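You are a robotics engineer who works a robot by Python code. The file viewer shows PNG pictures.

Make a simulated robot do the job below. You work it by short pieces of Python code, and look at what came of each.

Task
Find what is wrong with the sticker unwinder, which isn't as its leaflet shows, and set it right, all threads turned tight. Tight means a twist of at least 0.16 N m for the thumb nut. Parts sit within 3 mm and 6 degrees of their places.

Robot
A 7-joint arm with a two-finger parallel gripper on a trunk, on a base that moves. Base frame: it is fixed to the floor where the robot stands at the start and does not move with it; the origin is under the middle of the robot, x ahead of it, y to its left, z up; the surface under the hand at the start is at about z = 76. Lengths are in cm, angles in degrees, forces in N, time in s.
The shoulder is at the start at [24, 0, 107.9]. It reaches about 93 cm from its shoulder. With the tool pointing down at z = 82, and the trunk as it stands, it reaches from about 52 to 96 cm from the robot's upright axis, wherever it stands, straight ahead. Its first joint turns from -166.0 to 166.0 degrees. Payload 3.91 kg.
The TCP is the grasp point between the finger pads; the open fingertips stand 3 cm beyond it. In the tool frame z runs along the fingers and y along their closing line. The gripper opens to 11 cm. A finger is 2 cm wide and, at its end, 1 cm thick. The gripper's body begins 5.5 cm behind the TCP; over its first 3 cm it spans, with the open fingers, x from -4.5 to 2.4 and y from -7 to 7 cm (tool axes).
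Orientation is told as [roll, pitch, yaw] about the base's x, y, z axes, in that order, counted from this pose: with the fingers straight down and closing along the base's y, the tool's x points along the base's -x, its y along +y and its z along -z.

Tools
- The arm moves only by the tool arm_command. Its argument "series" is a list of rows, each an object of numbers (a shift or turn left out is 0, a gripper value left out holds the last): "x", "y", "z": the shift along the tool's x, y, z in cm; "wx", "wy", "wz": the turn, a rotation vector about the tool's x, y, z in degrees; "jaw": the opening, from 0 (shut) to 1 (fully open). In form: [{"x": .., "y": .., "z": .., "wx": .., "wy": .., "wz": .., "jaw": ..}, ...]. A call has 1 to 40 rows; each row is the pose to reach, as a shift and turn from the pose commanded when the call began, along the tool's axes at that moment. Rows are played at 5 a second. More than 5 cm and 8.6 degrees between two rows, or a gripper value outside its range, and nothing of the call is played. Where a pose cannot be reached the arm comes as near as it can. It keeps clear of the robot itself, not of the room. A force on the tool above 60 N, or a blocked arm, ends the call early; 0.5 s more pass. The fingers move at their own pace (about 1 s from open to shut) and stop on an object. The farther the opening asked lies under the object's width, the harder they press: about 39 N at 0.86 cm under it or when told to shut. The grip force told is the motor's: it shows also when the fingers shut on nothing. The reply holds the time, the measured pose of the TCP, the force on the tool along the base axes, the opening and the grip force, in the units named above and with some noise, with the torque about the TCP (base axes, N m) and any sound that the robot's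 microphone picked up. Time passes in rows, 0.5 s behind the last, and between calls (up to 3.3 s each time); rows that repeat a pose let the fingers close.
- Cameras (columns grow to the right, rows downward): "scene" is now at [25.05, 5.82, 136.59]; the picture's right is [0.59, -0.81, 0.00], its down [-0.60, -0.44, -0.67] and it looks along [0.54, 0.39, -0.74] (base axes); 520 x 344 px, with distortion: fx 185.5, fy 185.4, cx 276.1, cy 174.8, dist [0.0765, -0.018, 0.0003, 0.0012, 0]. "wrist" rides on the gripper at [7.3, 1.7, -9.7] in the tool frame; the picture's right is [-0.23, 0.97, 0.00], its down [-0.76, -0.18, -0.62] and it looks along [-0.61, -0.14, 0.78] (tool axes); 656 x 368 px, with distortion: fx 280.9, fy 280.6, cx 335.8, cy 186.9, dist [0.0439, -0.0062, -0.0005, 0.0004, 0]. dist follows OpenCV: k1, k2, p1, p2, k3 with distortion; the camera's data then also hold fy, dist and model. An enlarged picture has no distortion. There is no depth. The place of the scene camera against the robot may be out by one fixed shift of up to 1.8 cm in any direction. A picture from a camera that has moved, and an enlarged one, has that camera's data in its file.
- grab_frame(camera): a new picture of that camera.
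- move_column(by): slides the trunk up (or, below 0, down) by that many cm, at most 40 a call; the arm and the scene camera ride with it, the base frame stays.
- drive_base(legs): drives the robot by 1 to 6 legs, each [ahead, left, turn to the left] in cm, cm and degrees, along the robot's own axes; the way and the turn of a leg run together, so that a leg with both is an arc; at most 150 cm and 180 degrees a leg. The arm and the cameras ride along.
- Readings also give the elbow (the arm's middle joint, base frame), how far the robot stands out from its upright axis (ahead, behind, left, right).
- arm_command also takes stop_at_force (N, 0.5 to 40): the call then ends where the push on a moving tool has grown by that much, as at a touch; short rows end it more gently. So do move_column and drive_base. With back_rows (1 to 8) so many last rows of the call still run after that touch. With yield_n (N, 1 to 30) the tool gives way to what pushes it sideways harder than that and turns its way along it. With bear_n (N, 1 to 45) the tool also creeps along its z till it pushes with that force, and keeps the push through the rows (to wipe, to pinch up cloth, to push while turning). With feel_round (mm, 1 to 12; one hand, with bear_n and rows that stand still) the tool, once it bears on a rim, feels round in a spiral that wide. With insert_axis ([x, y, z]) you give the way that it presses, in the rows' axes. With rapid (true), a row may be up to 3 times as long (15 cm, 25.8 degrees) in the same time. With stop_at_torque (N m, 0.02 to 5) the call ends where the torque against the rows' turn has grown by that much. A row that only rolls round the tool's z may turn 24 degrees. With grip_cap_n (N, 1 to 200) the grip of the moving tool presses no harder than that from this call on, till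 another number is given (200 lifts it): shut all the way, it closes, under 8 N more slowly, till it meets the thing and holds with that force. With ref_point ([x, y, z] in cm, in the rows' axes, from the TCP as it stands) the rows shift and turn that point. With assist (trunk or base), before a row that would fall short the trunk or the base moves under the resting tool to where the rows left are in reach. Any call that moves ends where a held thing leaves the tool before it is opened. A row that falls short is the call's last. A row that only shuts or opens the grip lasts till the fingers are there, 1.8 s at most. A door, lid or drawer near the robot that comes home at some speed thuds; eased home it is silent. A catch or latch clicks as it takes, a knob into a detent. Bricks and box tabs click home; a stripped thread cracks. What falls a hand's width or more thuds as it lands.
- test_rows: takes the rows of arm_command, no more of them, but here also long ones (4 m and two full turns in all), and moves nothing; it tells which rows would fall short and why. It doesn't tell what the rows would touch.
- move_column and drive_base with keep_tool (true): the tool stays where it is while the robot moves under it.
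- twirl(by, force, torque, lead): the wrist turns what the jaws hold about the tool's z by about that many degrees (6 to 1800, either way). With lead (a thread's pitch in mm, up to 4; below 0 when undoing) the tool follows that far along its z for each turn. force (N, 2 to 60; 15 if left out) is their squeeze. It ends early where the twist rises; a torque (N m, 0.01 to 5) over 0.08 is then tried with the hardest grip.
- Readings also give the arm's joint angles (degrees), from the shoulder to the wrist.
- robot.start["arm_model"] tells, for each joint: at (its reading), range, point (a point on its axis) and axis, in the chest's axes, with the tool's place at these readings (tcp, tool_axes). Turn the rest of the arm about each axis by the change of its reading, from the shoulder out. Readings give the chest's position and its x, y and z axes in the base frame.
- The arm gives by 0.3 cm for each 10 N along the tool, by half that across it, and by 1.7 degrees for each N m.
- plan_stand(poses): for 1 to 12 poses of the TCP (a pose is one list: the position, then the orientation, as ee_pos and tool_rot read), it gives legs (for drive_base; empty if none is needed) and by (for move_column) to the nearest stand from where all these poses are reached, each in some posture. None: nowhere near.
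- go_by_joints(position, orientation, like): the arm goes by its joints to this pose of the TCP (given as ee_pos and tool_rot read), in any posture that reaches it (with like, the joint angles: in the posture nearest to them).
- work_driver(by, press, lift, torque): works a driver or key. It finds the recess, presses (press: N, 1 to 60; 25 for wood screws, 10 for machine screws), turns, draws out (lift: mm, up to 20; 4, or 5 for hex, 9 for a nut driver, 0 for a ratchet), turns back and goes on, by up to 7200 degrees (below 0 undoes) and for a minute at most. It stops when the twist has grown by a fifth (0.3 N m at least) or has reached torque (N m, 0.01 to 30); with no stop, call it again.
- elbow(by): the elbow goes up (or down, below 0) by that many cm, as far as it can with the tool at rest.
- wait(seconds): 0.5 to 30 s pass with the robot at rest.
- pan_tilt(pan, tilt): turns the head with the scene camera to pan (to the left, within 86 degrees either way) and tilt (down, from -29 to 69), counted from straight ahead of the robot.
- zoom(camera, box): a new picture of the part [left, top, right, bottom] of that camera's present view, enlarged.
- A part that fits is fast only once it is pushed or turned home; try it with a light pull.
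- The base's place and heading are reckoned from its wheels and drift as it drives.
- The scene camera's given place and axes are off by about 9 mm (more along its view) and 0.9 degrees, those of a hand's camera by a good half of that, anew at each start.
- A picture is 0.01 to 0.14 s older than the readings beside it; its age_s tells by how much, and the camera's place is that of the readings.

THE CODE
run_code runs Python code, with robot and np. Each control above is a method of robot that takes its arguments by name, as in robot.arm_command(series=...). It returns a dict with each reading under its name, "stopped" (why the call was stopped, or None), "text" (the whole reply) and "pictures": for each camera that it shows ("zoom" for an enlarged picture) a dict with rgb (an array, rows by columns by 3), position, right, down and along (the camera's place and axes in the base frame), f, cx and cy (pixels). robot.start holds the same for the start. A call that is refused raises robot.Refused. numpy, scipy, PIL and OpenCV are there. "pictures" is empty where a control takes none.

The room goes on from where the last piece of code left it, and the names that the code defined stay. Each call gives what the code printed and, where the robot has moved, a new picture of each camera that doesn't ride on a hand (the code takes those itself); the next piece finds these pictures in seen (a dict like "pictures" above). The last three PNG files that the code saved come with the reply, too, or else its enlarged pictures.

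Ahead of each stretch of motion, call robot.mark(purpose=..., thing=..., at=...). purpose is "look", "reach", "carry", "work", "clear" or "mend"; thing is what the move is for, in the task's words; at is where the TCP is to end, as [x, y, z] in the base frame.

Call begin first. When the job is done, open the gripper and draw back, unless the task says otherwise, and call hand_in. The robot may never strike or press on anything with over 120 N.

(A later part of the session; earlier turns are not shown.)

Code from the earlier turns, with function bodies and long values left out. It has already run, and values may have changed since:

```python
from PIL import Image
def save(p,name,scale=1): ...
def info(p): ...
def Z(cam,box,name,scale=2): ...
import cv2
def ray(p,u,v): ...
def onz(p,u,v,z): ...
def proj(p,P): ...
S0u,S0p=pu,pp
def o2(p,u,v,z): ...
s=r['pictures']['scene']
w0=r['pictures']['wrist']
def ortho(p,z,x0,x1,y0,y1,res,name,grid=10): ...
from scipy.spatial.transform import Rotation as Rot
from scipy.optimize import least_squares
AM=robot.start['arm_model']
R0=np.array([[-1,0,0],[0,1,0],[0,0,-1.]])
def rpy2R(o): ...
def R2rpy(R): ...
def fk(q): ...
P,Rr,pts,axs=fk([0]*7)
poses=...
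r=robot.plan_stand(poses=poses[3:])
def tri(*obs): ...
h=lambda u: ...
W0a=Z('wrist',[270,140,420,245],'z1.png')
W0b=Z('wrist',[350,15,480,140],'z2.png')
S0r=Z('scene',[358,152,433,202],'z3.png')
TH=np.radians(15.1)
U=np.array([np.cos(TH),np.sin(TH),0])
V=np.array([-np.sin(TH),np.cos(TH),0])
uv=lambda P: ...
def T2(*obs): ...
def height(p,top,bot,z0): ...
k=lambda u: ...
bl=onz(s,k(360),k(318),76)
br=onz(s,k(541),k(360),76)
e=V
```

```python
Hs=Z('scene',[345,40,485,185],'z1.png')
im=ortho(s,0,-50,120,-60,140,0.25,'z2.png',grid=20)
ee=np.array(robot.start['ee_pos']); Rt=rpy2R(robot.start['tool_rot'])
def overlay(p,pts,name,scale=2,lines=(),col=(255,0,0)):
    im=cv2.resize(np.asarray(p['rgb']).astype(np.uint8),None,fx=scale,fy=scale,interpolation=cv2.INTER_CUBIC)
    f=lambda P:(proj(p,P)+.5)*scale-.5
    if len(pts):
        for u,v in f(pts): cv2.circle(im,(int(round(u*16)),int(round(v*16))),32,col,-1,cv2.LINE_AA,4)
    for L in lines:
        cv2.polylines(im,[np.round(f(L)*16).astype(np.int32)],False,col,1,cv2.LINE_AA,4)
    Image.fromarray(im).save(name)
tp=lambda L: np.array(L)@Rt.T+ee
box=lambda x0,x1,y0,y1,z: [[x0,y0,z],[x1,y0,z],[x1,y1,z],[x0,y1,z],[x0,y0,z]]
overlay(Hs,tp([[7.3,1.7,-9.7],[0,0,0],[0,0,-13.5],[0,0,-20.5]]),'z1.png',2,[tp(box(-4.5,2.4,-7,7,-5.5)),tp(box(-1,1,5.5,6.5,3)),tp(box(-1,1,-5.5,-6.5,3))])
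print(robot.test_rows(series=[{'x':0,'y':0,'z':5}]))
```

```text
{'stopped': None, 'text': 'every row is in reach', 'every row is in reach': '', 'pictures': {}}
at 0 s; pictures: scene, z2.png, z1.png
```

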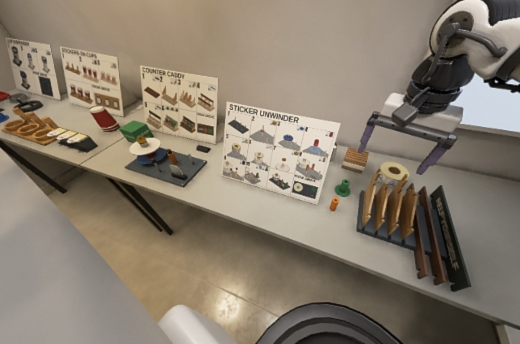

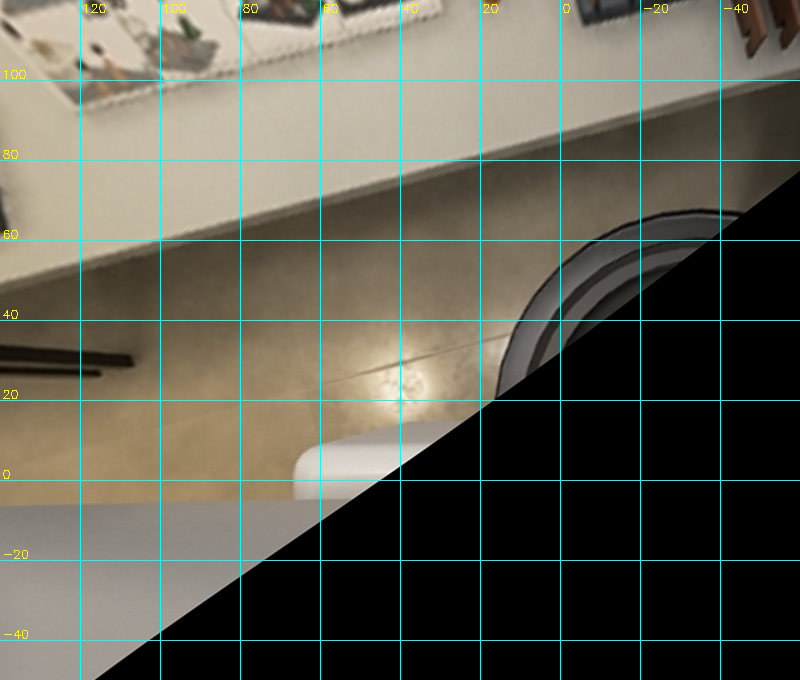

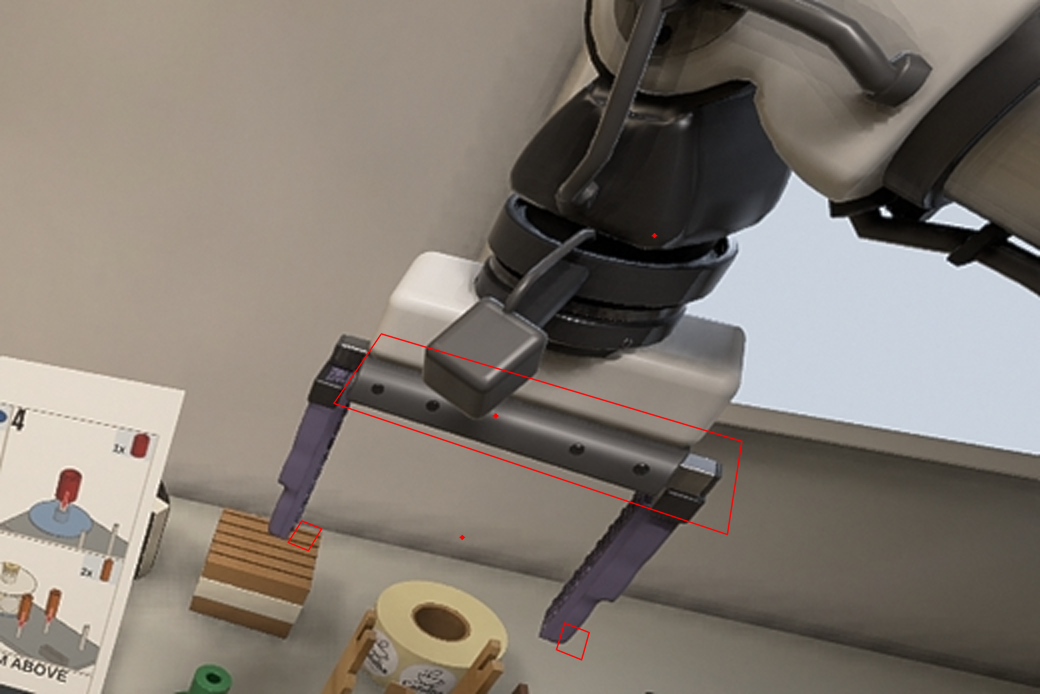

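```python
def show(r,keys=('clock','ee_pos','tool_rot','contact_force','torque','gripper_width','grip_force','joint angles','elbow','stopped')):
    print(r['text'])
def XY(u,v,z=0): return u*U+v*V+np.array([0,0,z])
robot.mark(purpose='reach',thing='thumb nut of the sticker unwinder',at=list(XY(64.5,74.3,97).round(1)))
r=robot.move_column(by=7); show(r)
d=XY(19,19)[:2]-np.array(r['robot x, y, heading'][:2]); th=TH
Vm=np.array([[np.sin(th)/th,-(1-np.cos(th))/th],[(1-np.cos(th))/th,np.sin(th)/th]])
al=np.linalg.solve(Vm,d); print(al)
r=robot.drive_base(legs=[[float(al[0]),float(al[1]),15.0]]); show(r); last=r
```

```text
clock: 1.4
ee_pos: [65.58, 2.61, 116.02]
tool_rot: [0.1, 0.0, 0.0]
contact_force: [0.3, -0.7, -0.1]
torque: [-0.05, 0.03, -0.01]
gripper_width: 10.98
grip_force: 0.1
joint angles: [56.8, 110.6, -70.0, 110.1, -63.4, 100.3, -120.6]
elbow: [45.27, -25.74, 128.57]
trunk travel left (down, up): [-66.4, 1.8]
robot x, y, heading: [-0.07, 0.21, 0.1]
stands out: [70.6, 34.0, 34.0, 34.0]
chest position: [14.13, -0.05, 114.86]
chest axes: [[1.0, 0.0, -0.0003], [0.0, 1.0, 0.0001], [0.0003, -0.0001, 1.0]]
head pan, tilt: [35.9, 48.1]
[16.42814814 21.17556841]
clock: 4.1
ee_pos: [76.04, 42.25, 116.28]
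tool_rot: [0.0, -0.1, 14.8]
contact_force: [0.2, 0.4, 0.0]
torque: [0.03, -0.01, 0.0]
gripper_width: 10.98
grip_force: 0.1
joint angles: [56.8, 110.7, -70.0, 110.0, -63.4, 100.3, -120.7]
elbow: [63.39, 9.62, 128.66]
trunk travel left (down, up): [-66.3, 1.9]
robot x, y, heading: [13.25, 22.97, 14.8]
stands out: [70.5, 34.0, 34.0, 34.0]
chest position: [26.78, 26.57, 114.82]
chest axes: [[0.9669, 0.2552, 0.0001], [-0.2552, 0.9669, 0.0], [-0.0001, 0.0, 1.0]]
head pan, tilt: [35.9, 48.1]
at 4 s; pictures: scene
```

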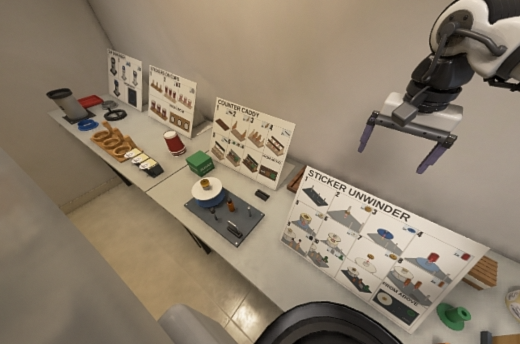

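```python
S1u=Z('scene',[178,170,272,250],'z1.png')
r=robot.grab_frame(camera='wrist'); w1=r['pictures']['wrist']; save(w1,'z2.png',2)
S1l=Z('scene',[425,240,520,344],'z3.png')
print(info(S1u))
```

```text
{'position': array([ 35.99,  35.05, 143.49]), 'right': array([ 7.738e-01, -6.334e-01,  1.000e-04]), 'down': array([-0.4713, -0.5758, -0.6681]), 'along': array([ 0.4232,  0.5169, -0.7441]), 'f': 812.3, 'cx': 480.0, 'cy': 21.0, 'age_s': 0.038, 'rgb': (347, 520, 3)}
at 4 s; pictures: z1.png, z2.png, z3.png
```

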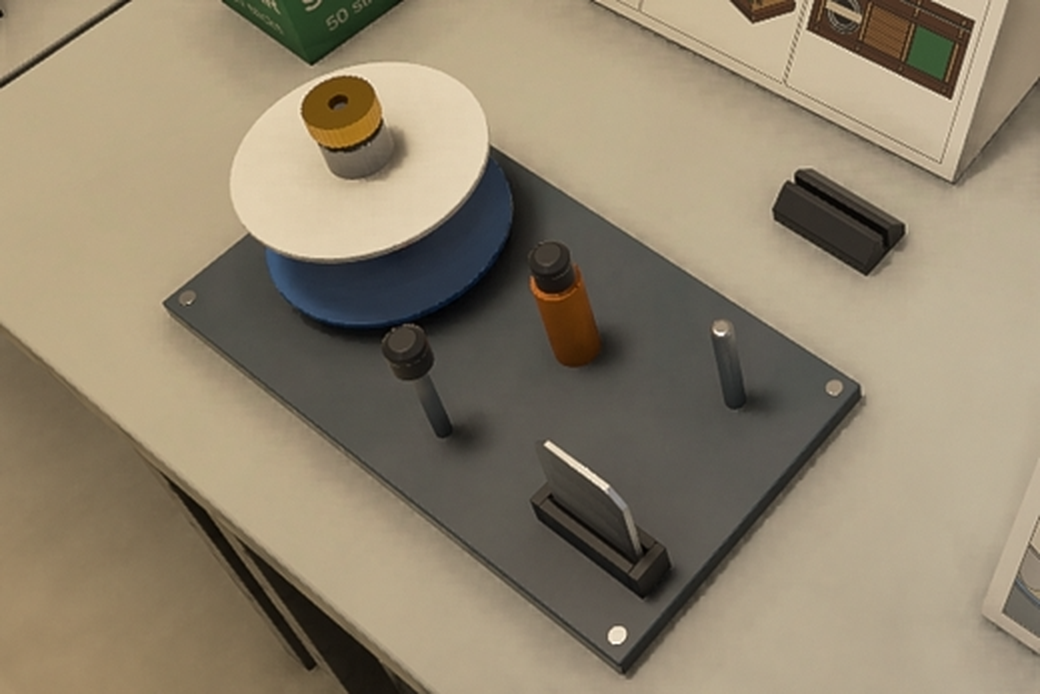

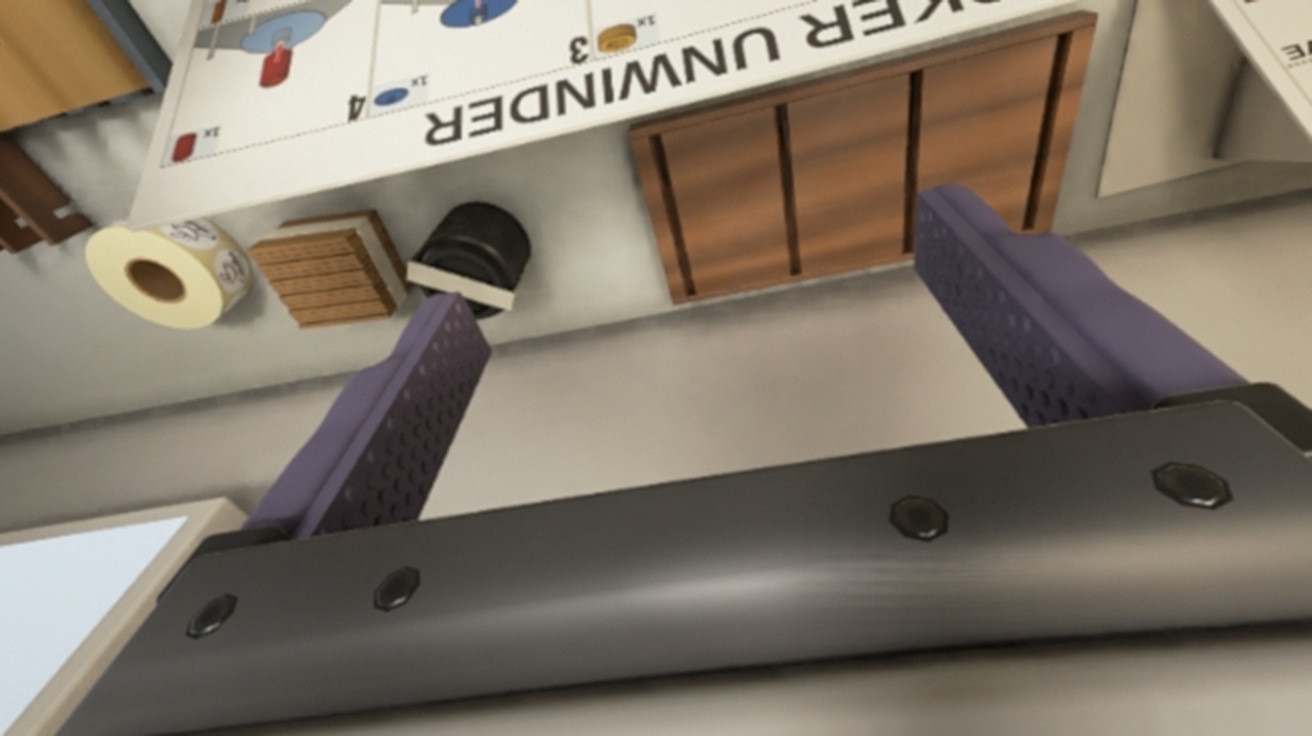

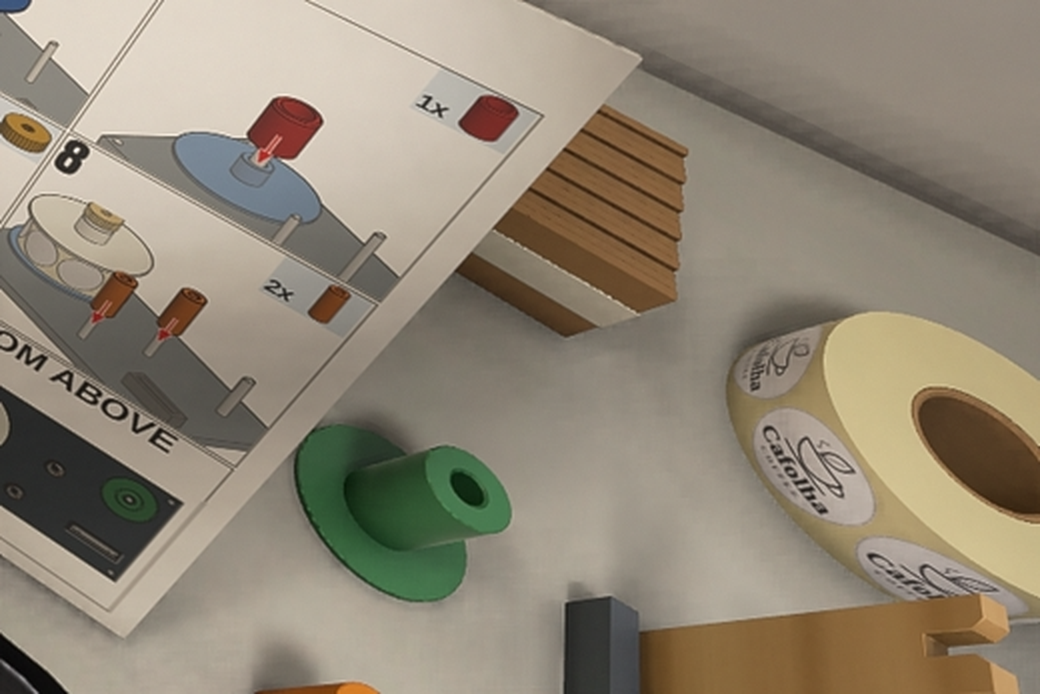

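```python
for n,(a,b) in dict(nut=((242,127),(339,102)),cap1=((365,347),(405,341)),cap2=((537,249),(549,257)),post3=((755,291),(722,327)),scr_fl=((106,427),(187,298)),scr_fr=((684,622),(617,635)),scr_br=((918,373),(834,387)),c_fr=((700,663),(625,675)),blade=((553,406),(547,441)),sugar=((215,197),(311,64))).items():
    print(n,T2((S0u,*a),(S1u,*b)))
print('leaflet corner',T2((w1,130,228),(S1l,641,55)))
print('peak1',T2((W0a,802,325),(S0r,319,228),(S1l,992,615)))
print('roll',T2((W0a,658,560),(S0r,516,254),(w1,155,279)))
print('green',T2((W0b,631,637),(S0p,298,385),(S1l,468,490)))
# discs: fit circles
def fitcirc(obs,c0,r0,fixz=None):
    def res(x):
        out=[]
        for p,pts in obs:
            for u_,v_ in pts:
                z=x[2] if fixz is None else fixz
                o,d=ray(p,h(u_),h(v_)); P=o+d*(z-o[2])/d[2]
                out.append(np.linalg.norm(P[:2]-x[:2])-x[3])
        out.append(1e-3*(x[2]-c0[2]))
        return np.array(out)
    s_=least_squares(res,[*c0,r0]); return s_.x.round(2),uv(s_.x[:3]),np.abs(s_.fun).max().round(2)
print('white',fitcirc([(S0u,[(125,243),(240,302),(452,172),(375,116),(380,255),(160,185)]),(S1u,[(230,183),(325,258),(489,130),(400,62),(440,215),(275,105)])],[43,88,84],5.5))
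print('blue',fitcirc([(S0u,[(198,350),(300,404),(509,270),(460,222),(470,338)]),(S1u,[(266,262),(360,324),(512,205),(470,280),(495,162)])],[43,88,78],5.5))
```

```text
nut (array([43.94, 88.47, 87.87]), array([65.47, 73.97, 87.87]), array([0., 0.]))
cap1 (array([40.85, 77.4 , 85.  ]), array([59.6 , 64.09, 85.  ]), array([0., 0.]))
cap2 (array([47.64, 77.4 , 84.86]), array([66.16, 62.32, 84.86]), array([0.03, 0.03]))
post3 (array([51.81, 70.64, 83.31]), array([68.42, 54.7 , 83.31]), array([0.05, 0.05]))
scr_fl (array([34.51, 91.31, 77.84]), array([57.11, 79.17, 77.84]), array([0.02, 0.02]))
scr_fr (array([41.78, 64.31, 77.95]), array([57.09, 51.21, 77.95]), array([0.03, 0.03]))
scr_br (array([55.48, 68.13, 77.57]), array([71.31, 51.32, 77.57]), array([0.08, 0.08]))
c_fr (array([41.22, 63.08, 77.07]), array([56.23, 50.16, 77.07]), array([0.06, 0.06]))
blade (array([43.19, 69.93, 84.49]), array([59.92, 56.26, 84.49]), array([0.02, 0.02]))
sugar (array([ 45.05, 102.26,  77.3 ]), array([70.13, 86.99, 77.3 ]), array([0.43, 0.43]))
leaflet corner (array([ 79.34,  20.06, 103.72]), array([ 81.83,  -1.3 , 103.72]), array([0.1, 0.1]))
peak1 (array([79.85,  3.23, 91.9 ]), array([ 77.93, -17.68,  91.9 ]), array([0.4 , 0.47, 0.15]))
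roll (array([94.72, -2.17, 81.57]), array([ 90.88, -26.77,  81.57]), array([0.5 , 0.44, 0.09]))
green (array([77.92, 10.68, 81.77]), array([78.01, -9.99, 81.77]), array([0.32, 0.51, 0.2 ]))
white (array([43.86, 88.32, 84.29,  5.71]), array([65.35, 73.85, 84.29]), np.float64(0.14))
blue (array([43.83, 88.41, 78.95,  5.77]), array([65.35, 73.94, 78.95]), np.float64(0.09))
at 4 s; pictures: none, as the robot has not moved
```

```python
from scipy.interpolate import PchipInterpolator, CubicSpline
FoL=Z('wrist',[170,130,280,230],'f1.png'); FoR=Z('wrist',[440,80,560,200],'f2.png')
Fo_pose=(np.array(last['ee_pos']),last['tool_rot'],last['gripper_width'])
def Ryaw(y): return rpy2R([0,0,y])
def cur(): return np.array(last['ee_pos'],float), rpy2R(last['tool_rot'])
def torows(Ps,Rs,jaws=None,base=None):
    p0,Rc=base if base is not None else cur(); rows=[]
    for i,(P,R) in enumerate(zip(Ps,Rs)):
        d=Rc.T@(np.array(P)-p0); w=Rot.from_matrix(Rc.T@R).as_rotvec(degrees=True)
        row=dict(x=float(d[0]),y=float(d[1]),z=float(d[2]),wx=float(w[0]),wy=float(w[1]),wz=float(w[2]))
        if jaws is not None and jaws[i] is not None: row['jaw']=float(np.clip(jaws[i],0,1))
        rows.append(row)
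    return rows
def path(wps,vmax=4.5,wmax=7.8,acc=1.3,v0=0.0,v1=0.0,jaw=None,jaw_span=(0.1,0.8)):
    """wps: list of (xyz,yaw). smooth path from the present pose, eased at both ends"""
    p0,Rc=cur(); y0=last['tool_rot'][2]
    y0+=360*round((wps[0][1]-y0)/360)
    K=np.array([[*p0,y0]]+[[*w[0],w[1]] for w in wps],float)
    sc=np.array([1,1,1,vmax/wmax])
    t=np.r_[0,np.cumsum(np.maximum(np.linalg.norm(np.diff(K*sc,axis=0),axis=1),1e-3))]
    f=PchipInterpolator(t,K) if len(K)>2 else (lambda x: K[0]+np.outer(np.atleast_1d(x)/t[-1],K[1]-K[0]))
    tt=np.linspace(0,t[-1],800); Q=f(tt); dQ=np.diff(Q,axis=0)
    ds=np.maximum(np.maximum(np.linalg.norm(dQ[:,:3],axis=1),np.abs(dQ[:,3])*vmax/wmax),1e-7); S=np.r_[0,np.cumsum(ds)]
    Sm=(S[1:]+S[:-1])/2
    v=np.minimum(vmax,np.minimum(np.sqrt(v0**2+2*acc*Sm),np.sqrt(v1**2+2*acc*(S[-1]-Sm))))
    T=np.r_[0,np.cumsum(ds/v)]; n=max(1,int(np.ceil(T[-1])))
    ti=np.interp(np.arange(1,n+1)/n*T[-1],T,tt); Qs=f(ti); Qs[-1]=K[-1]
    tilt=Rot.from_matrix(Ryaw(y0).T@Rc).as_rotvec()
    Rs=[Ryaw(q[3])@Rot.from_rotvec(tilt*max(0,1-(i+1)/min(n,4))).as_matrix() for i,q in enumerate(Qs)]
    jaws=None
    if jaw is not None:
        j0=last['gripper_width']/11; a,b=jaw_span
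        jaws=[None if (i+1)/n<a else jaw for i in range(n)]
    return Qs,Rs,jaws
def go(wps,test=False,hold=0,vmax=4.5,wmax=7.8,acc=1.3,jaw=None,jaw_span=(0.1,0.8),quiet=False,**kw):
    global last
    Qs,Rs,jaws=path(wps,vmax=vmax,wmax=wmax,acc=acc,jaw=jaw,jaw_span=jaw_span)
    rows=torows(Qs[:,:3],Rs,jaws); rows+= [dict(rows[-1]) for _ in range(hold)]
    if test:
        for q in Qs: print(uv(q[:3]),round(q[3],1))
        print(len(rows),robot.test_rows(series=rows)['text']); return
    r=robot.arm_command(series=rows,**kw); last=r
    if not quiet: brief(r)
    return r
def brief(r):
    t=[l for l in r['text'].split('\n') if not l.startswith(('stands out','chest axes','head pan','robot x, y','trunk travel'))]
    print(' | '.join(t)); print('  uv tcp',uv(np.array(r['ee_pos'])),'elbow',uv(np.array(r['elbow'])),'stopped:',r['stopped'])
VIEWS={}
def wz(box,name,key=None,scale=2):
    r=robot.zoom(camera='wrist',box=[int(b) for b in box]); p=r['pictures']['zoom']; 
    if name: save(p,name,scale)
    p['pose']=(np.array(r.get('ee_pos',last['ee_pos']),float),list(r.get('tool_rot',last['tool_rot'])))
    if key: VIEWS[key]=p
    return p
def wg(name,key=None):
    r=robot.grab_frame(camera='wrist'); p=r['pictures']['wrist']
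    if name: save(p,name,2)
    p['pose']=(np.array(r.get('ee_pos',last['ee_pos']),float),list(r.get('tool_rot',last['tool_rot'])))
    if key: VIEWS[key]=p
    return p
print(robot.grab_frame(camera='wrist')['text'])
wp=[(XY(74,47,114),24),(XY(66,66,106),32)]
go(wp,test=True)
r=go(wp,jaw=0.5)
p=wg('w.png','A')
```

```text
taken
[ 84.16  21.66 116.28] 15.0
[ 83.45  23.46 116.26] 15.6
[ 82.3   26.39 116.16] 16.6
[ 80.76  30.28 115.95] 17.9
[ 79.16  34.3  115.61] 19.3
[ 77.54  38.31 115.19] 20.7
[ 75.92  42.3  114.68] 22.2
[ 74.3   46.28 114.11] 23.7
[ 72.67  50.22 113.32] 25.3
[ 71.07  54.06 112.06] 26.8
[ 69.51  57.77 110.46] 28.4
[ 68.03  61.27 108.68] 29.9
[ 66.93  63.84 107.25] 31.0
[ 66.25  65.41 106.35] 31.7
[ 66.  66. 106.] 32.0
15 every row is in reach
clock: 7.4 | ee_pos: [46.38, 81.08, 105.95] | tool_rot: [-0.1, 0.3, 31.8] | contact_force: [0.2, -0.8, 0.1] | torque: [0.0, -0.04, 0.01] | gripper_width: 5.48 | grip_force: 0.1 | joint angles: [-15.7, 105.9, -87.7, 94.3, -73.7, 91.1, -86.6] | elbow: [64.39, 49.8, 124.75] | joints allow a turn about the tool's z of: [260.0, -80.0] | chest position: [26.79, 26.61, 114.79]
  uv tcp [ 65.9   66.2  105.95] elbow [ 75.14  31.31 124.75] stopped: None
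at 7 s; pictures: scene, f1.png, f2.png, w.png
```

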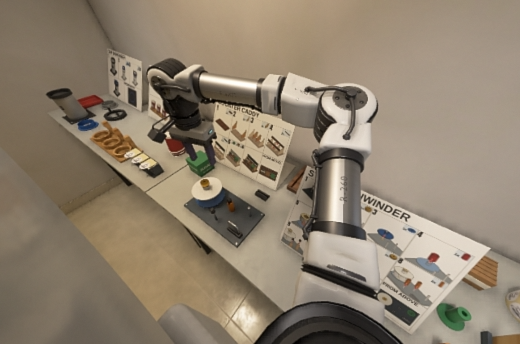

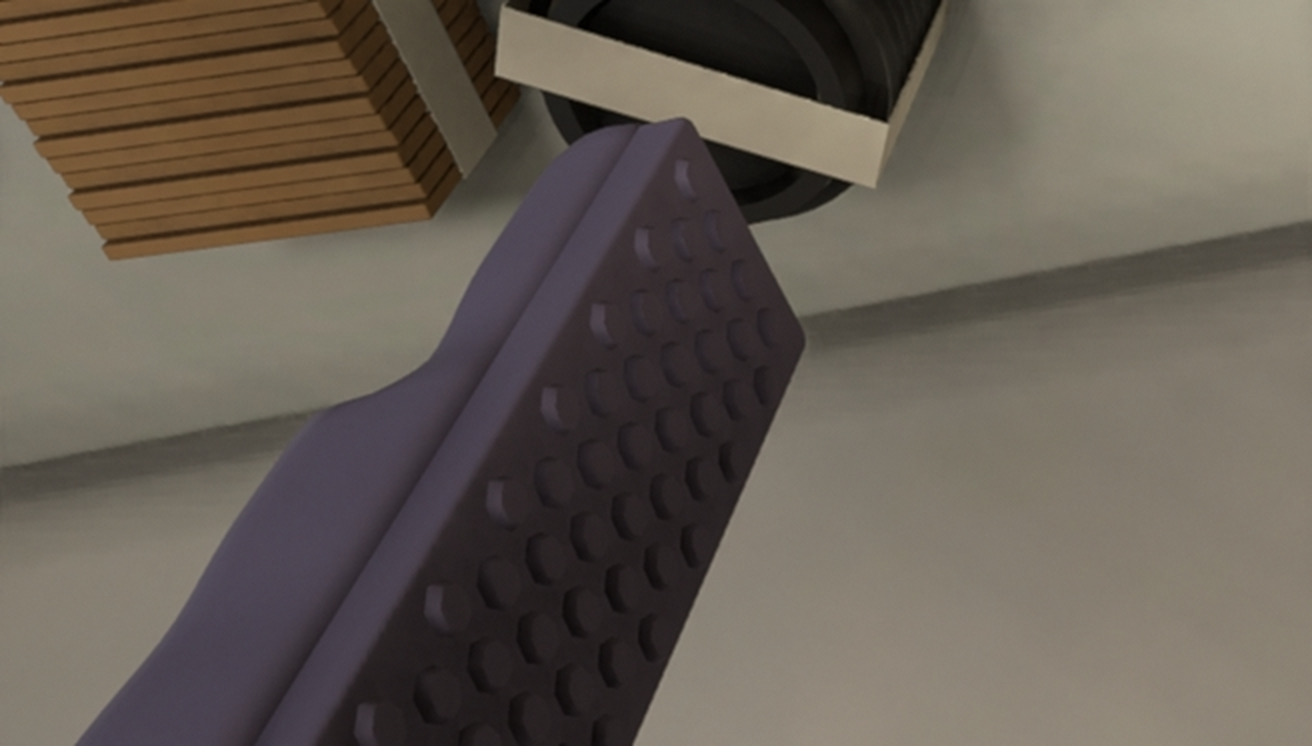

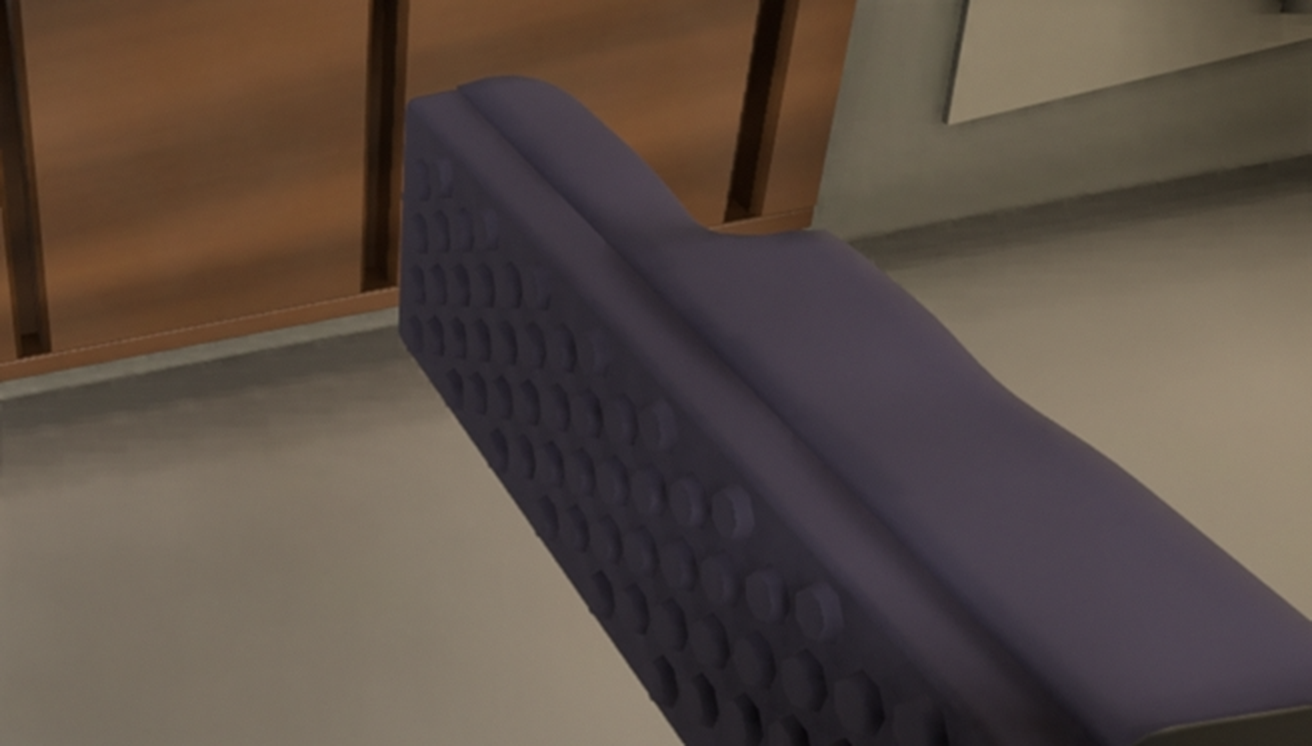

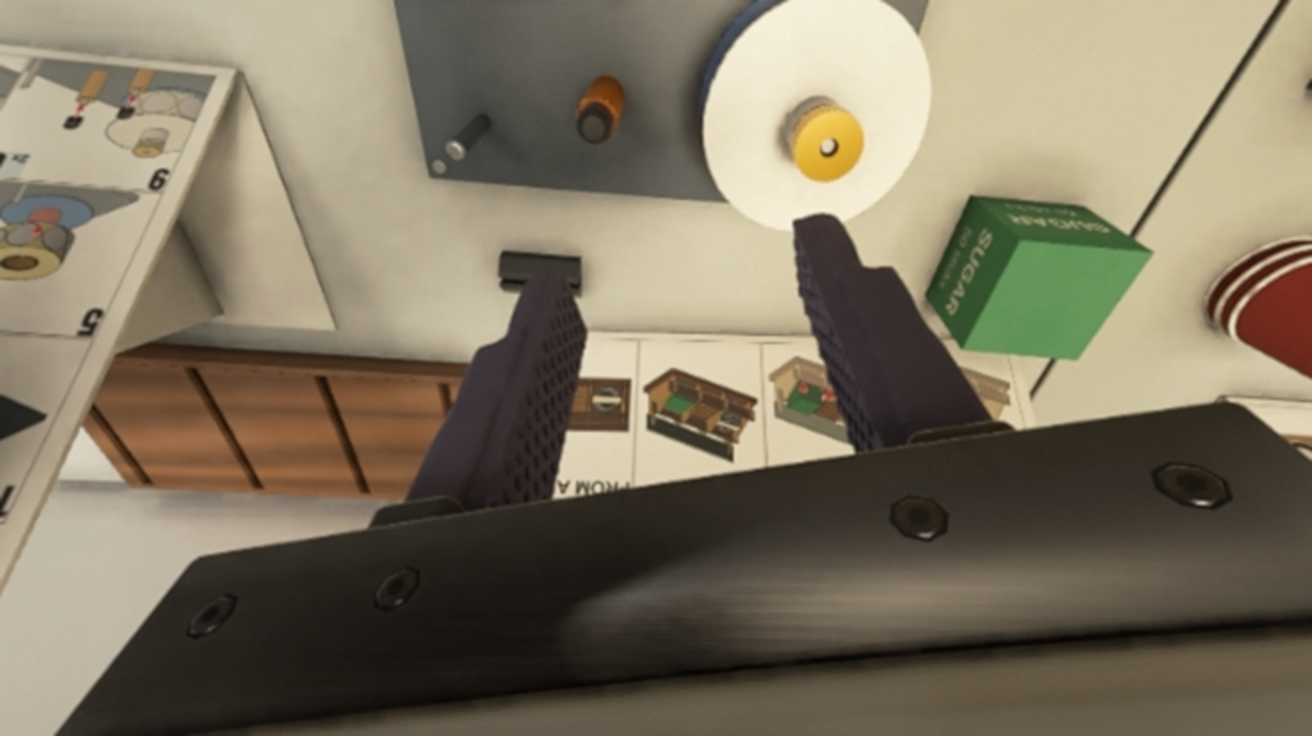

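```python
A1=wz([360,35,470,130],'z1.png','A1')
A2=wz([205,25,325,105],'z2.png','A2')
A3=wz([215,115,325,185],'z3.png','A3')
print(info(A1))
```

```text
{'position': array([ 39.3 ,  78.73, 115.67]), 'right': array([-0.3203,  0.9473, -0.0029]), 'down': array([0.7421, 0.2528, 0.6207]), 'along': array([ 0.5887,  0.1966, -0.784 ]), 'f': 1116.7, 'cx': 16.9, 'cy': 596.7, 'age_s': 0.045, 'rgb': (373, 656, 3), 'pose': (array([ 46.38,  81.08, 105.95]), [-0.1, 0.3, 31.8])}
at 7 s; pictures: z1.png, z2.png, z3.png
```

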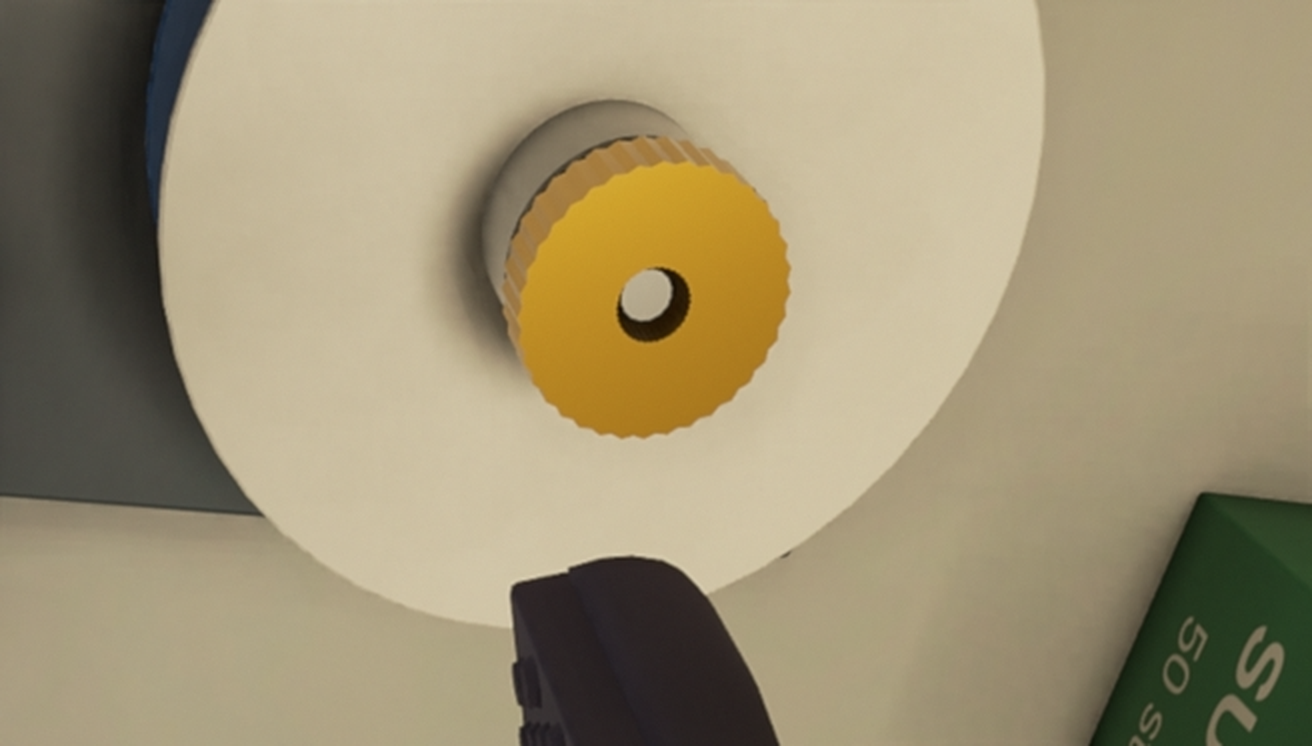

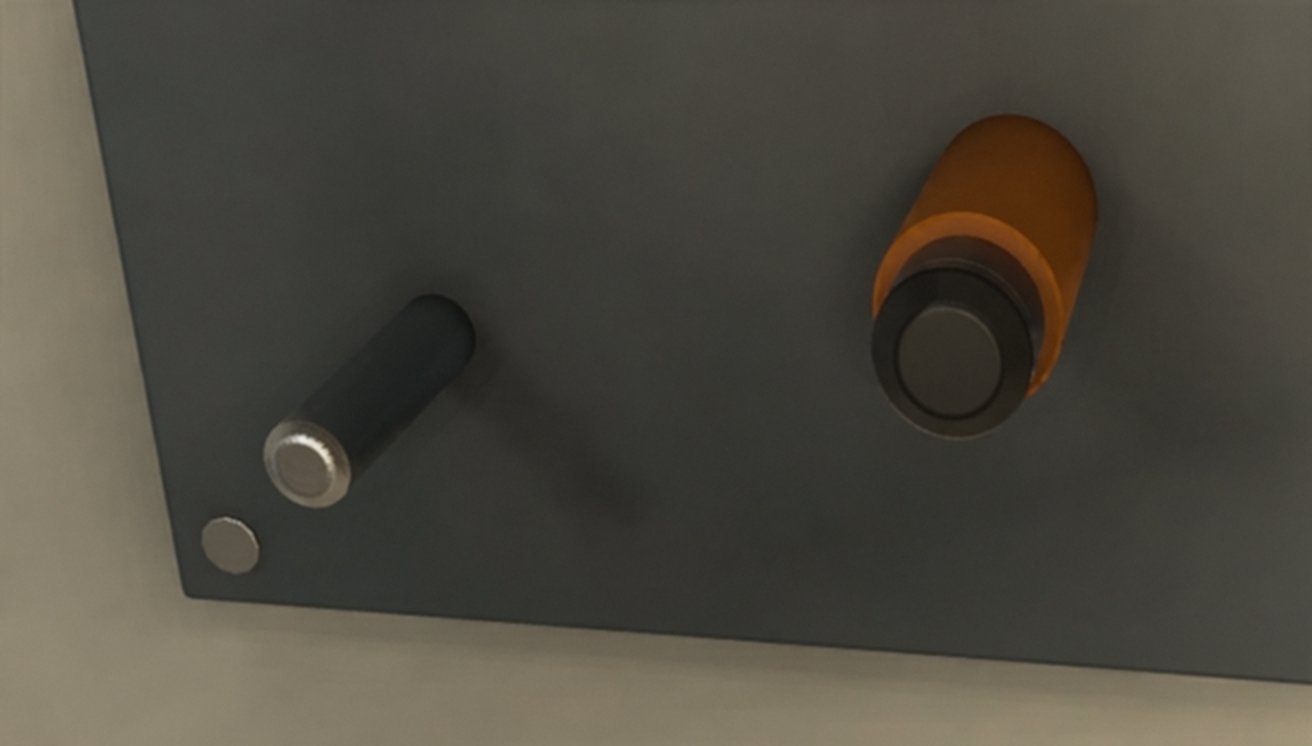

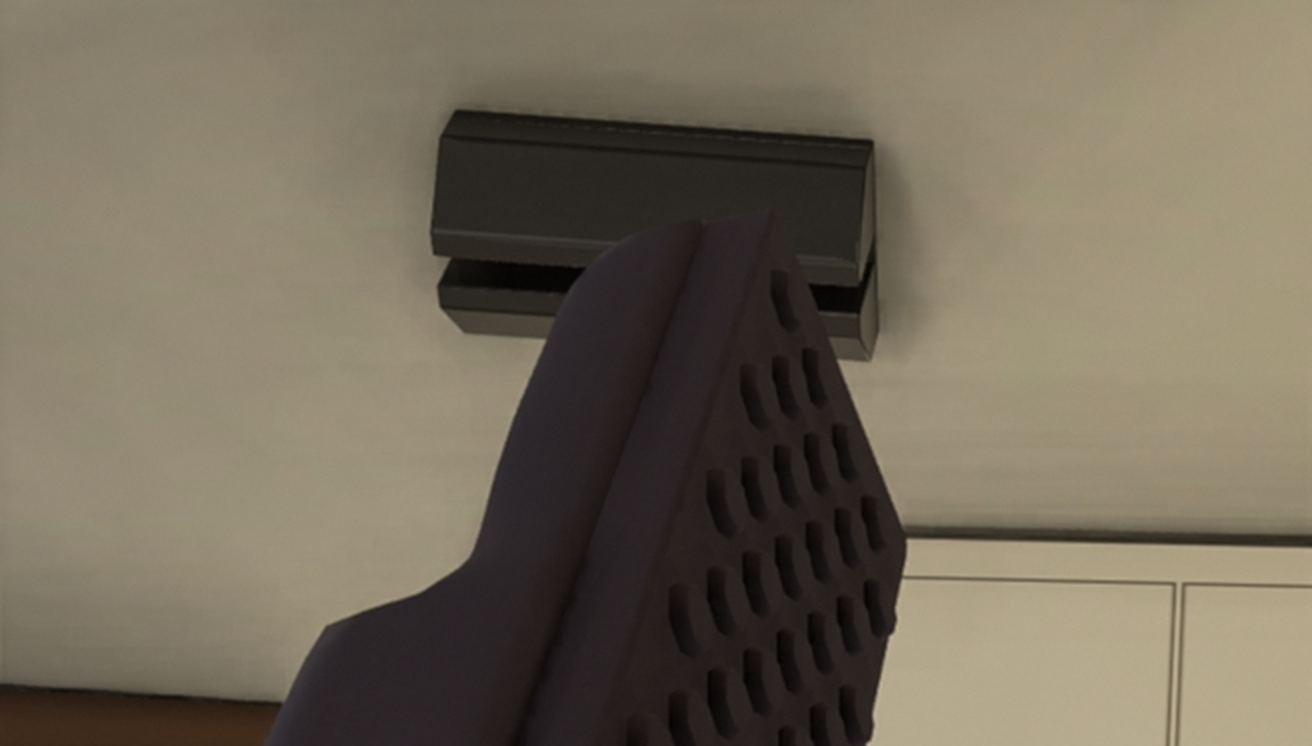

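```python
def Rcam(p): 
    M=np.stack([p['right'],p['down'],p['along']],1).astype(float); u_,s_,vt=np.linalg.svd(M); return u_@vt
for p,e_,o_ in ((w0,robot.start['ee_pos'],robot.start['tool_rot']),(w1,*Fo_pose[:2]),(A1,*A1['pose'])):
    Rt=rpy2R(o_); print((Rt.T@(np.array(p['position'])-e_)).round(3),(Rt.T@Rcam(p)).T.round(4).tolist())
T_TC=np.array([7.3,1.7,-9.7])
# nominal axes: looks at the TCP side, right = horizontal
Rs_=[rpy2R(o_).T@Rcam(p) for p,o_ in ((w0,robot.start['tool_rot']),(w1,Fo_pose[1]),(A1,A1['pose'][1]))]
R_TC=Rot.from_matrix(Rs_).mean().as_matrix(); print(R_TC.T.round(4))
def nrm(p,u,v):  # 2x picture px -> normalized coords
    o,d=ray(p,h(u),h(v)); c=Rcam(p).T@d; return c[:2]/c[2]
FING=[(FoL,688,114,1,-1,10.98),(FoL,808,343,-1,-1,10.98),(FoR,407,97,1,1,10.98),(FoR,400,336,-1,1,10.98),(A3,773,208,1,-1,5.48),(A3,908,543,-1,-1,5.48),(A1,511,583,1,1,5.48)]
for p,u_,v_,sx,sy,wd in FING:
    n=nrm(p,u_,v_); d=R_TC@np.r_[n,1]; print(sx,sy,wd,(T_TC+d*(3-T_TC[2])/d[2]).round(2))
```

```text
[ 7.36   1.547 -9.657] [[-0.2282, 0.9736, 0.0012], [-0.7612, -0.1776, -0.6237], [-0.6071, -0.1432, 0.7816]]
[ 7.337  1.684 -9.733] [[-0.2271, 0.9739, 0.0002], [-0.7628, -0.1778, -0.6217], [-0.6054, -0.1413, 0.7833]]
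[ 7.306  1.717 -9.685] [[-0.227, 0.9739, 0.0], [-0.7607, -0.1773, -0.6244], [-0.6081, -0.1418, 0.7811]]
[[-2.274e-01  9.738e-01  5.000e-04]
 [-7.616e-01 -1.776e-01 -6.233e-01]
 [-6.068e-01 -1.421e-01  7.820e-01]]
1 -1 10.98 [ 1.36 -5.29  3.  ]
-1 -1 10.98 [-0.65 -5.31  3.  ]
1 1 10.98 [1.35 6.03 3.  ]
-1 1 10.98 [-0.65  6.04  3.  ]
1 -1 5.48 [ 1.35 -2.51  3.  ]
-1 -1 5.48 [-0.62 -2.5   3.  ]
1 1 5.48 [1.34 3.22 3.  ]
at 7 s; pictures: none, as the robot has not moved
```

```python
for i in range(5):
    r=robot.grab_frame(camera='wrist'); p=r['pictures']['wrist']; print(p['position'],p['right'],p['along'],list(r.keys()))
for p in (VIEWS['A'],A1,A2,A3): print(p['position'],p['right'],p['along'])
for p in (w1,FoL,FoR): print(p['position'],p['right'],p['along'])
```

```text
[ 39.3   78.73 115.67] [-0.3203  0.9473 -0.0029] [ 0.5887  0.1966 -0.784 ] ['stopped', 'text', 'taken', 'pictures']
[ 39.3   78.73 115.67] [-0.3203  0.9473 -0.0029] [ 0.5887  0.1966 -0.784 ] ['stopped', 'text', 'taken', 'pictures']
[ 39.3   78.73 115.67] [-0.3203  0.9473 -0.0029] [ 0.5887  0.1966 -0.784 ] ['stopped', 'text', 'taken', 'pictures']
[ 39.3   78.73 115.67] [-0.3203  0.9473 -0.0029] [ 0.5887  0.1966 -0.784 ] ['stopped', 'text', 'taken', 'pictures']
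[ 39.3   78.73 115.67] [-0.3203  0.9473 -0.0029] [ 0.5887  0.1966 -0.784 ] ['stopped', 'text', 'taken', 'pictures']
[ 39.3   78.73 115.67] [-0.3203  0.9473 -0.0029] [ 0.5887  0.1966 -0.784 ]
[ 39.3   78.73 115.67] [-0.3203  0.9473 -0.0029] [ 0.5887  0.1966 -0.784 ]
[ 39.3   78.73 115.67] [-0.3203  0.9473 -0.0029] [ 0.5887  0.1966 -0.784 ]
[ 39.3   78.73 115.67] [-0.3203  0.9473 -0.0029] [ 0.5887  0.1966 -0.784 ]
[ 68.5  42.  126. ] [-2.920e-02  9.996e-01  2.000e-04] [ 0.6227  0.0184 -0.7822]
[ 68.5  42.  126. ] [-2.920e-02  9.996e-01  2.000e-04] [ 0.6227  0.0184 -0.7822]
[ 68.5  42.  126. ] [-2.920e-02  9.996e-01  2.000e-04] [ 0.6227  0.0184 -0.7822]
at 7 s; pictures: none, as the robot has not moved
```

```python
CW=np.array([-0.47,-0.39,0.25,0,0,0.])   # wrist camera correction in tool axes: shift, rotvec (deg)
def toolpose(p):
    Rt=Rcam(p)@R_TC.T; return np.array(p['position'],float)-Rt@T_TC, Rt
def cw(p,C=None,dp=None):
    C=CW if C is None else C
    e,Rt=toolpose(p)
    if dp is not None: e=e+dp[:3]; Rt=Rot.from_rotvec(dp[3:],degrees=True).as_matrix()@Rt
    Rc=Rt@Rot.from_rotvec(C[3:],degrees=True).as_matrix()@R_TC
    q=dict(p); q['position']=e+Rt@(T_TC+C[:3]); q['right'],q['down'],q['along']=Rc.T; return q
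a1,a2=cw(A1),cw(A2)
print('nut',T2((S0u,242,127),(S1u,339,102),(a1,654,304)))
print('cap2',T2((S0u,537,249),(S1u,549,257),(a2,949,361)))
print('post3',T2((S0u,755,291),(S1u,722,327),(a2,304,467)))
print('scr',T2((S0u,918,373),(S1u,834,387),(a2,231,545)))
for z in (86.5,87,87.5,88): print(z,o2(a1,654,304,z),fitcirc([(a1,[(521,320),(640,437),(790,275),(680,163),(560,408),(760,362),(575,205)])],[44,88,z],1.5,fixz=z)[0])
```

```text
nut (array([44.34, 88.13, 88.19]), array([65.77, 73.54, 88.19]), array([0.49, 0.45, 0.93]))
cap2 (array([48.03, 77.37, 85.01]), array([66.53, 62.19, 85.01]), array([0.4 , 0.44, 0.84]))
post3 (array([52.1 , 70.52, 83.6 ]), array([68.67, 54.51, 83.6 ]), array([0.43, 0.31, 0.73]))
scr (array([55.84, 68.14, 77.75]), array([71.66, 51.24, 77.75]), array([0.47, 0.32, 0.78]))
86.5 [45.62 88.7  86.5 ] [45.62 88.7  86.5   1.65]
87 [45.53 88.52 87.  ] [45.53 88.53 87.    1.63]
87.5 [45.43 88.35 87.5 ] [45.43 88.35 87.5   1.6 ]
88 [45.33 88.18 88.  ] [45.33 88.18 88.    1.57]
at 7 s; pictures: none, as the robot has not moved
```

```python
robot.mark(purpose='reach',thing='thumb nut',at=[45.5,88.4,89.0])
r=go([(np.array([45.7,87.0,100.0]),34),(np.array([45.5,88.4,94.5]),35)],jaw=0.45)
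p=wg('w.png','B')
def wzP(P,half,name,key=None):
    p=robot.grab_frame(camera='wrist')['pictures']['wrist']; u_,v_=proj(cw(p),P)[0]
    a=half*656/368; b=[u_-a,v_-half,u_+a,v_+half]
    b=[max(0,b[0]),max(0,b[1]),min(656,b[2]),min(368,b[3])]
    return wz(b,name,key)
B1=wzP([45.5,88.4,87.3],50,'z1.png','B1')
```

```text
clock: 9.2 | ee_pos: [45.51, 88.24, 94.45] | tool_rot: [-0.1, -0.4, 34.9] | contact_force: [0.4, -0.5, -0.7] | torque: [0.0, 0.0, -0.01] | gripper_width: 4.99 | grip_force: 0.1 | joint angles: [-27.1, 96.3, -97.2, 79.6, -82.7, 84.2, -94.1] | elbow: [60.71, 55.72, 118.11] | joints allow a turn about the tool's z of: [270.0, -70.0] | chest position: [26.8, 26.6, 114.79]
  uv tcp [66.93 73.34 94.45] elbow [ 73.13  37.98 118.11] stopped: None
at 9 s; pictures: scene, w.png, z1.png
```

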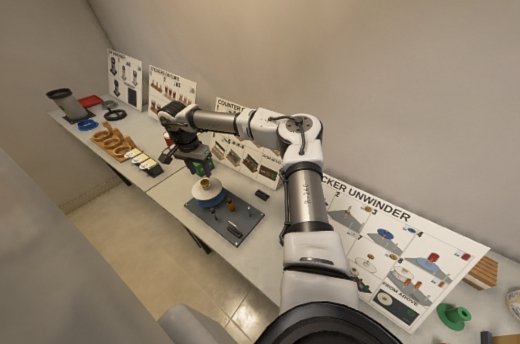

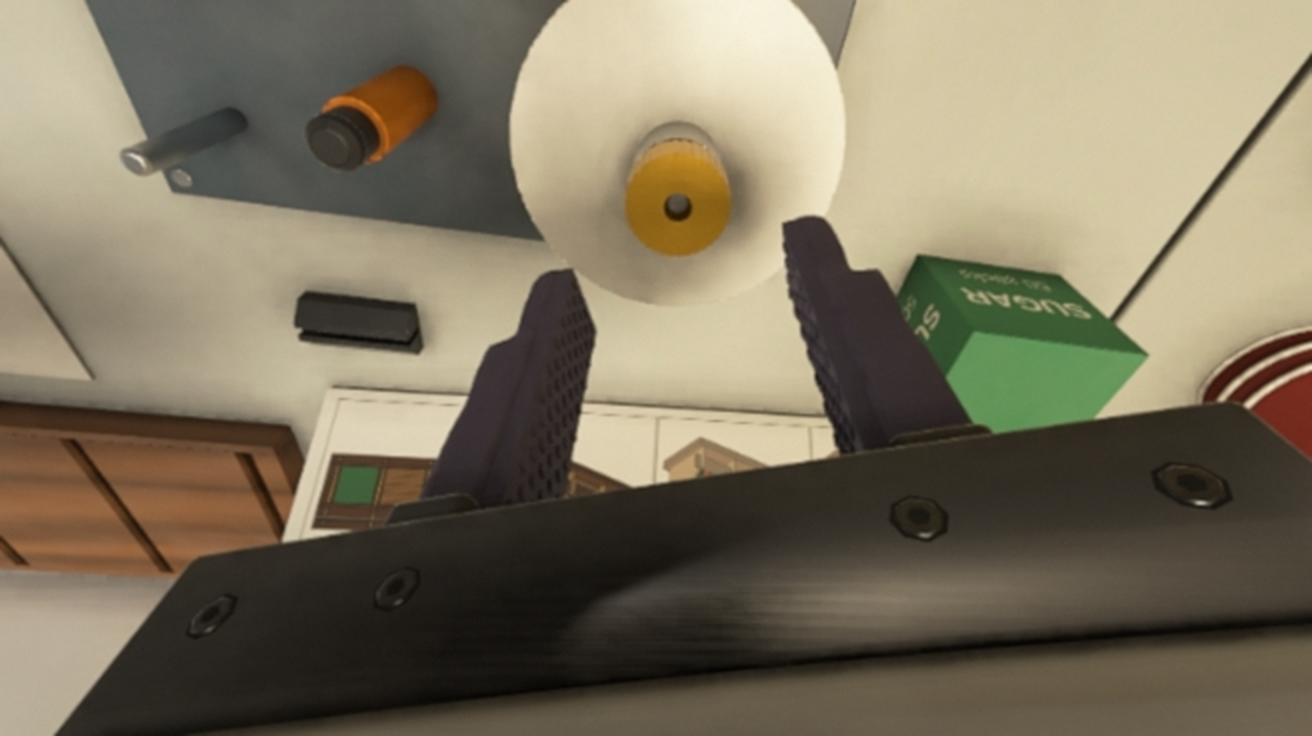

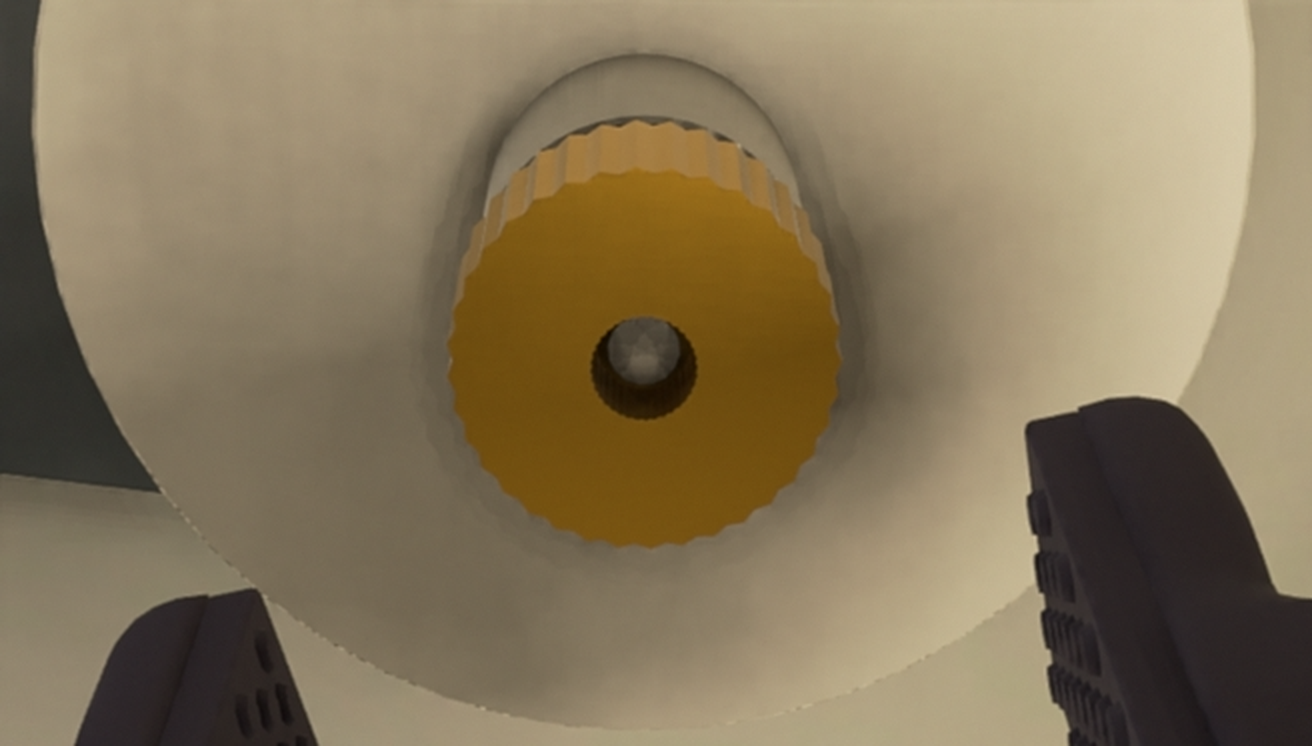

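```python
B2=wz([50,25,225,105],'z1.png','B2')
B3=wz([135,125,305,185],'z2.png','B3')
print(toolpose(B1)[0],R2rpy(toolpose(B1)[1]))
Sb=Z('scene',[180,140,240,215],'z3.png')
```

```text
[45.50360858 88.34667936 94.76154338] [ 1.67388163e-02 -3.28706748e-01  3.49014427e+01]
at 9 s; pictures: z1.png, z2.png, z3.png
```

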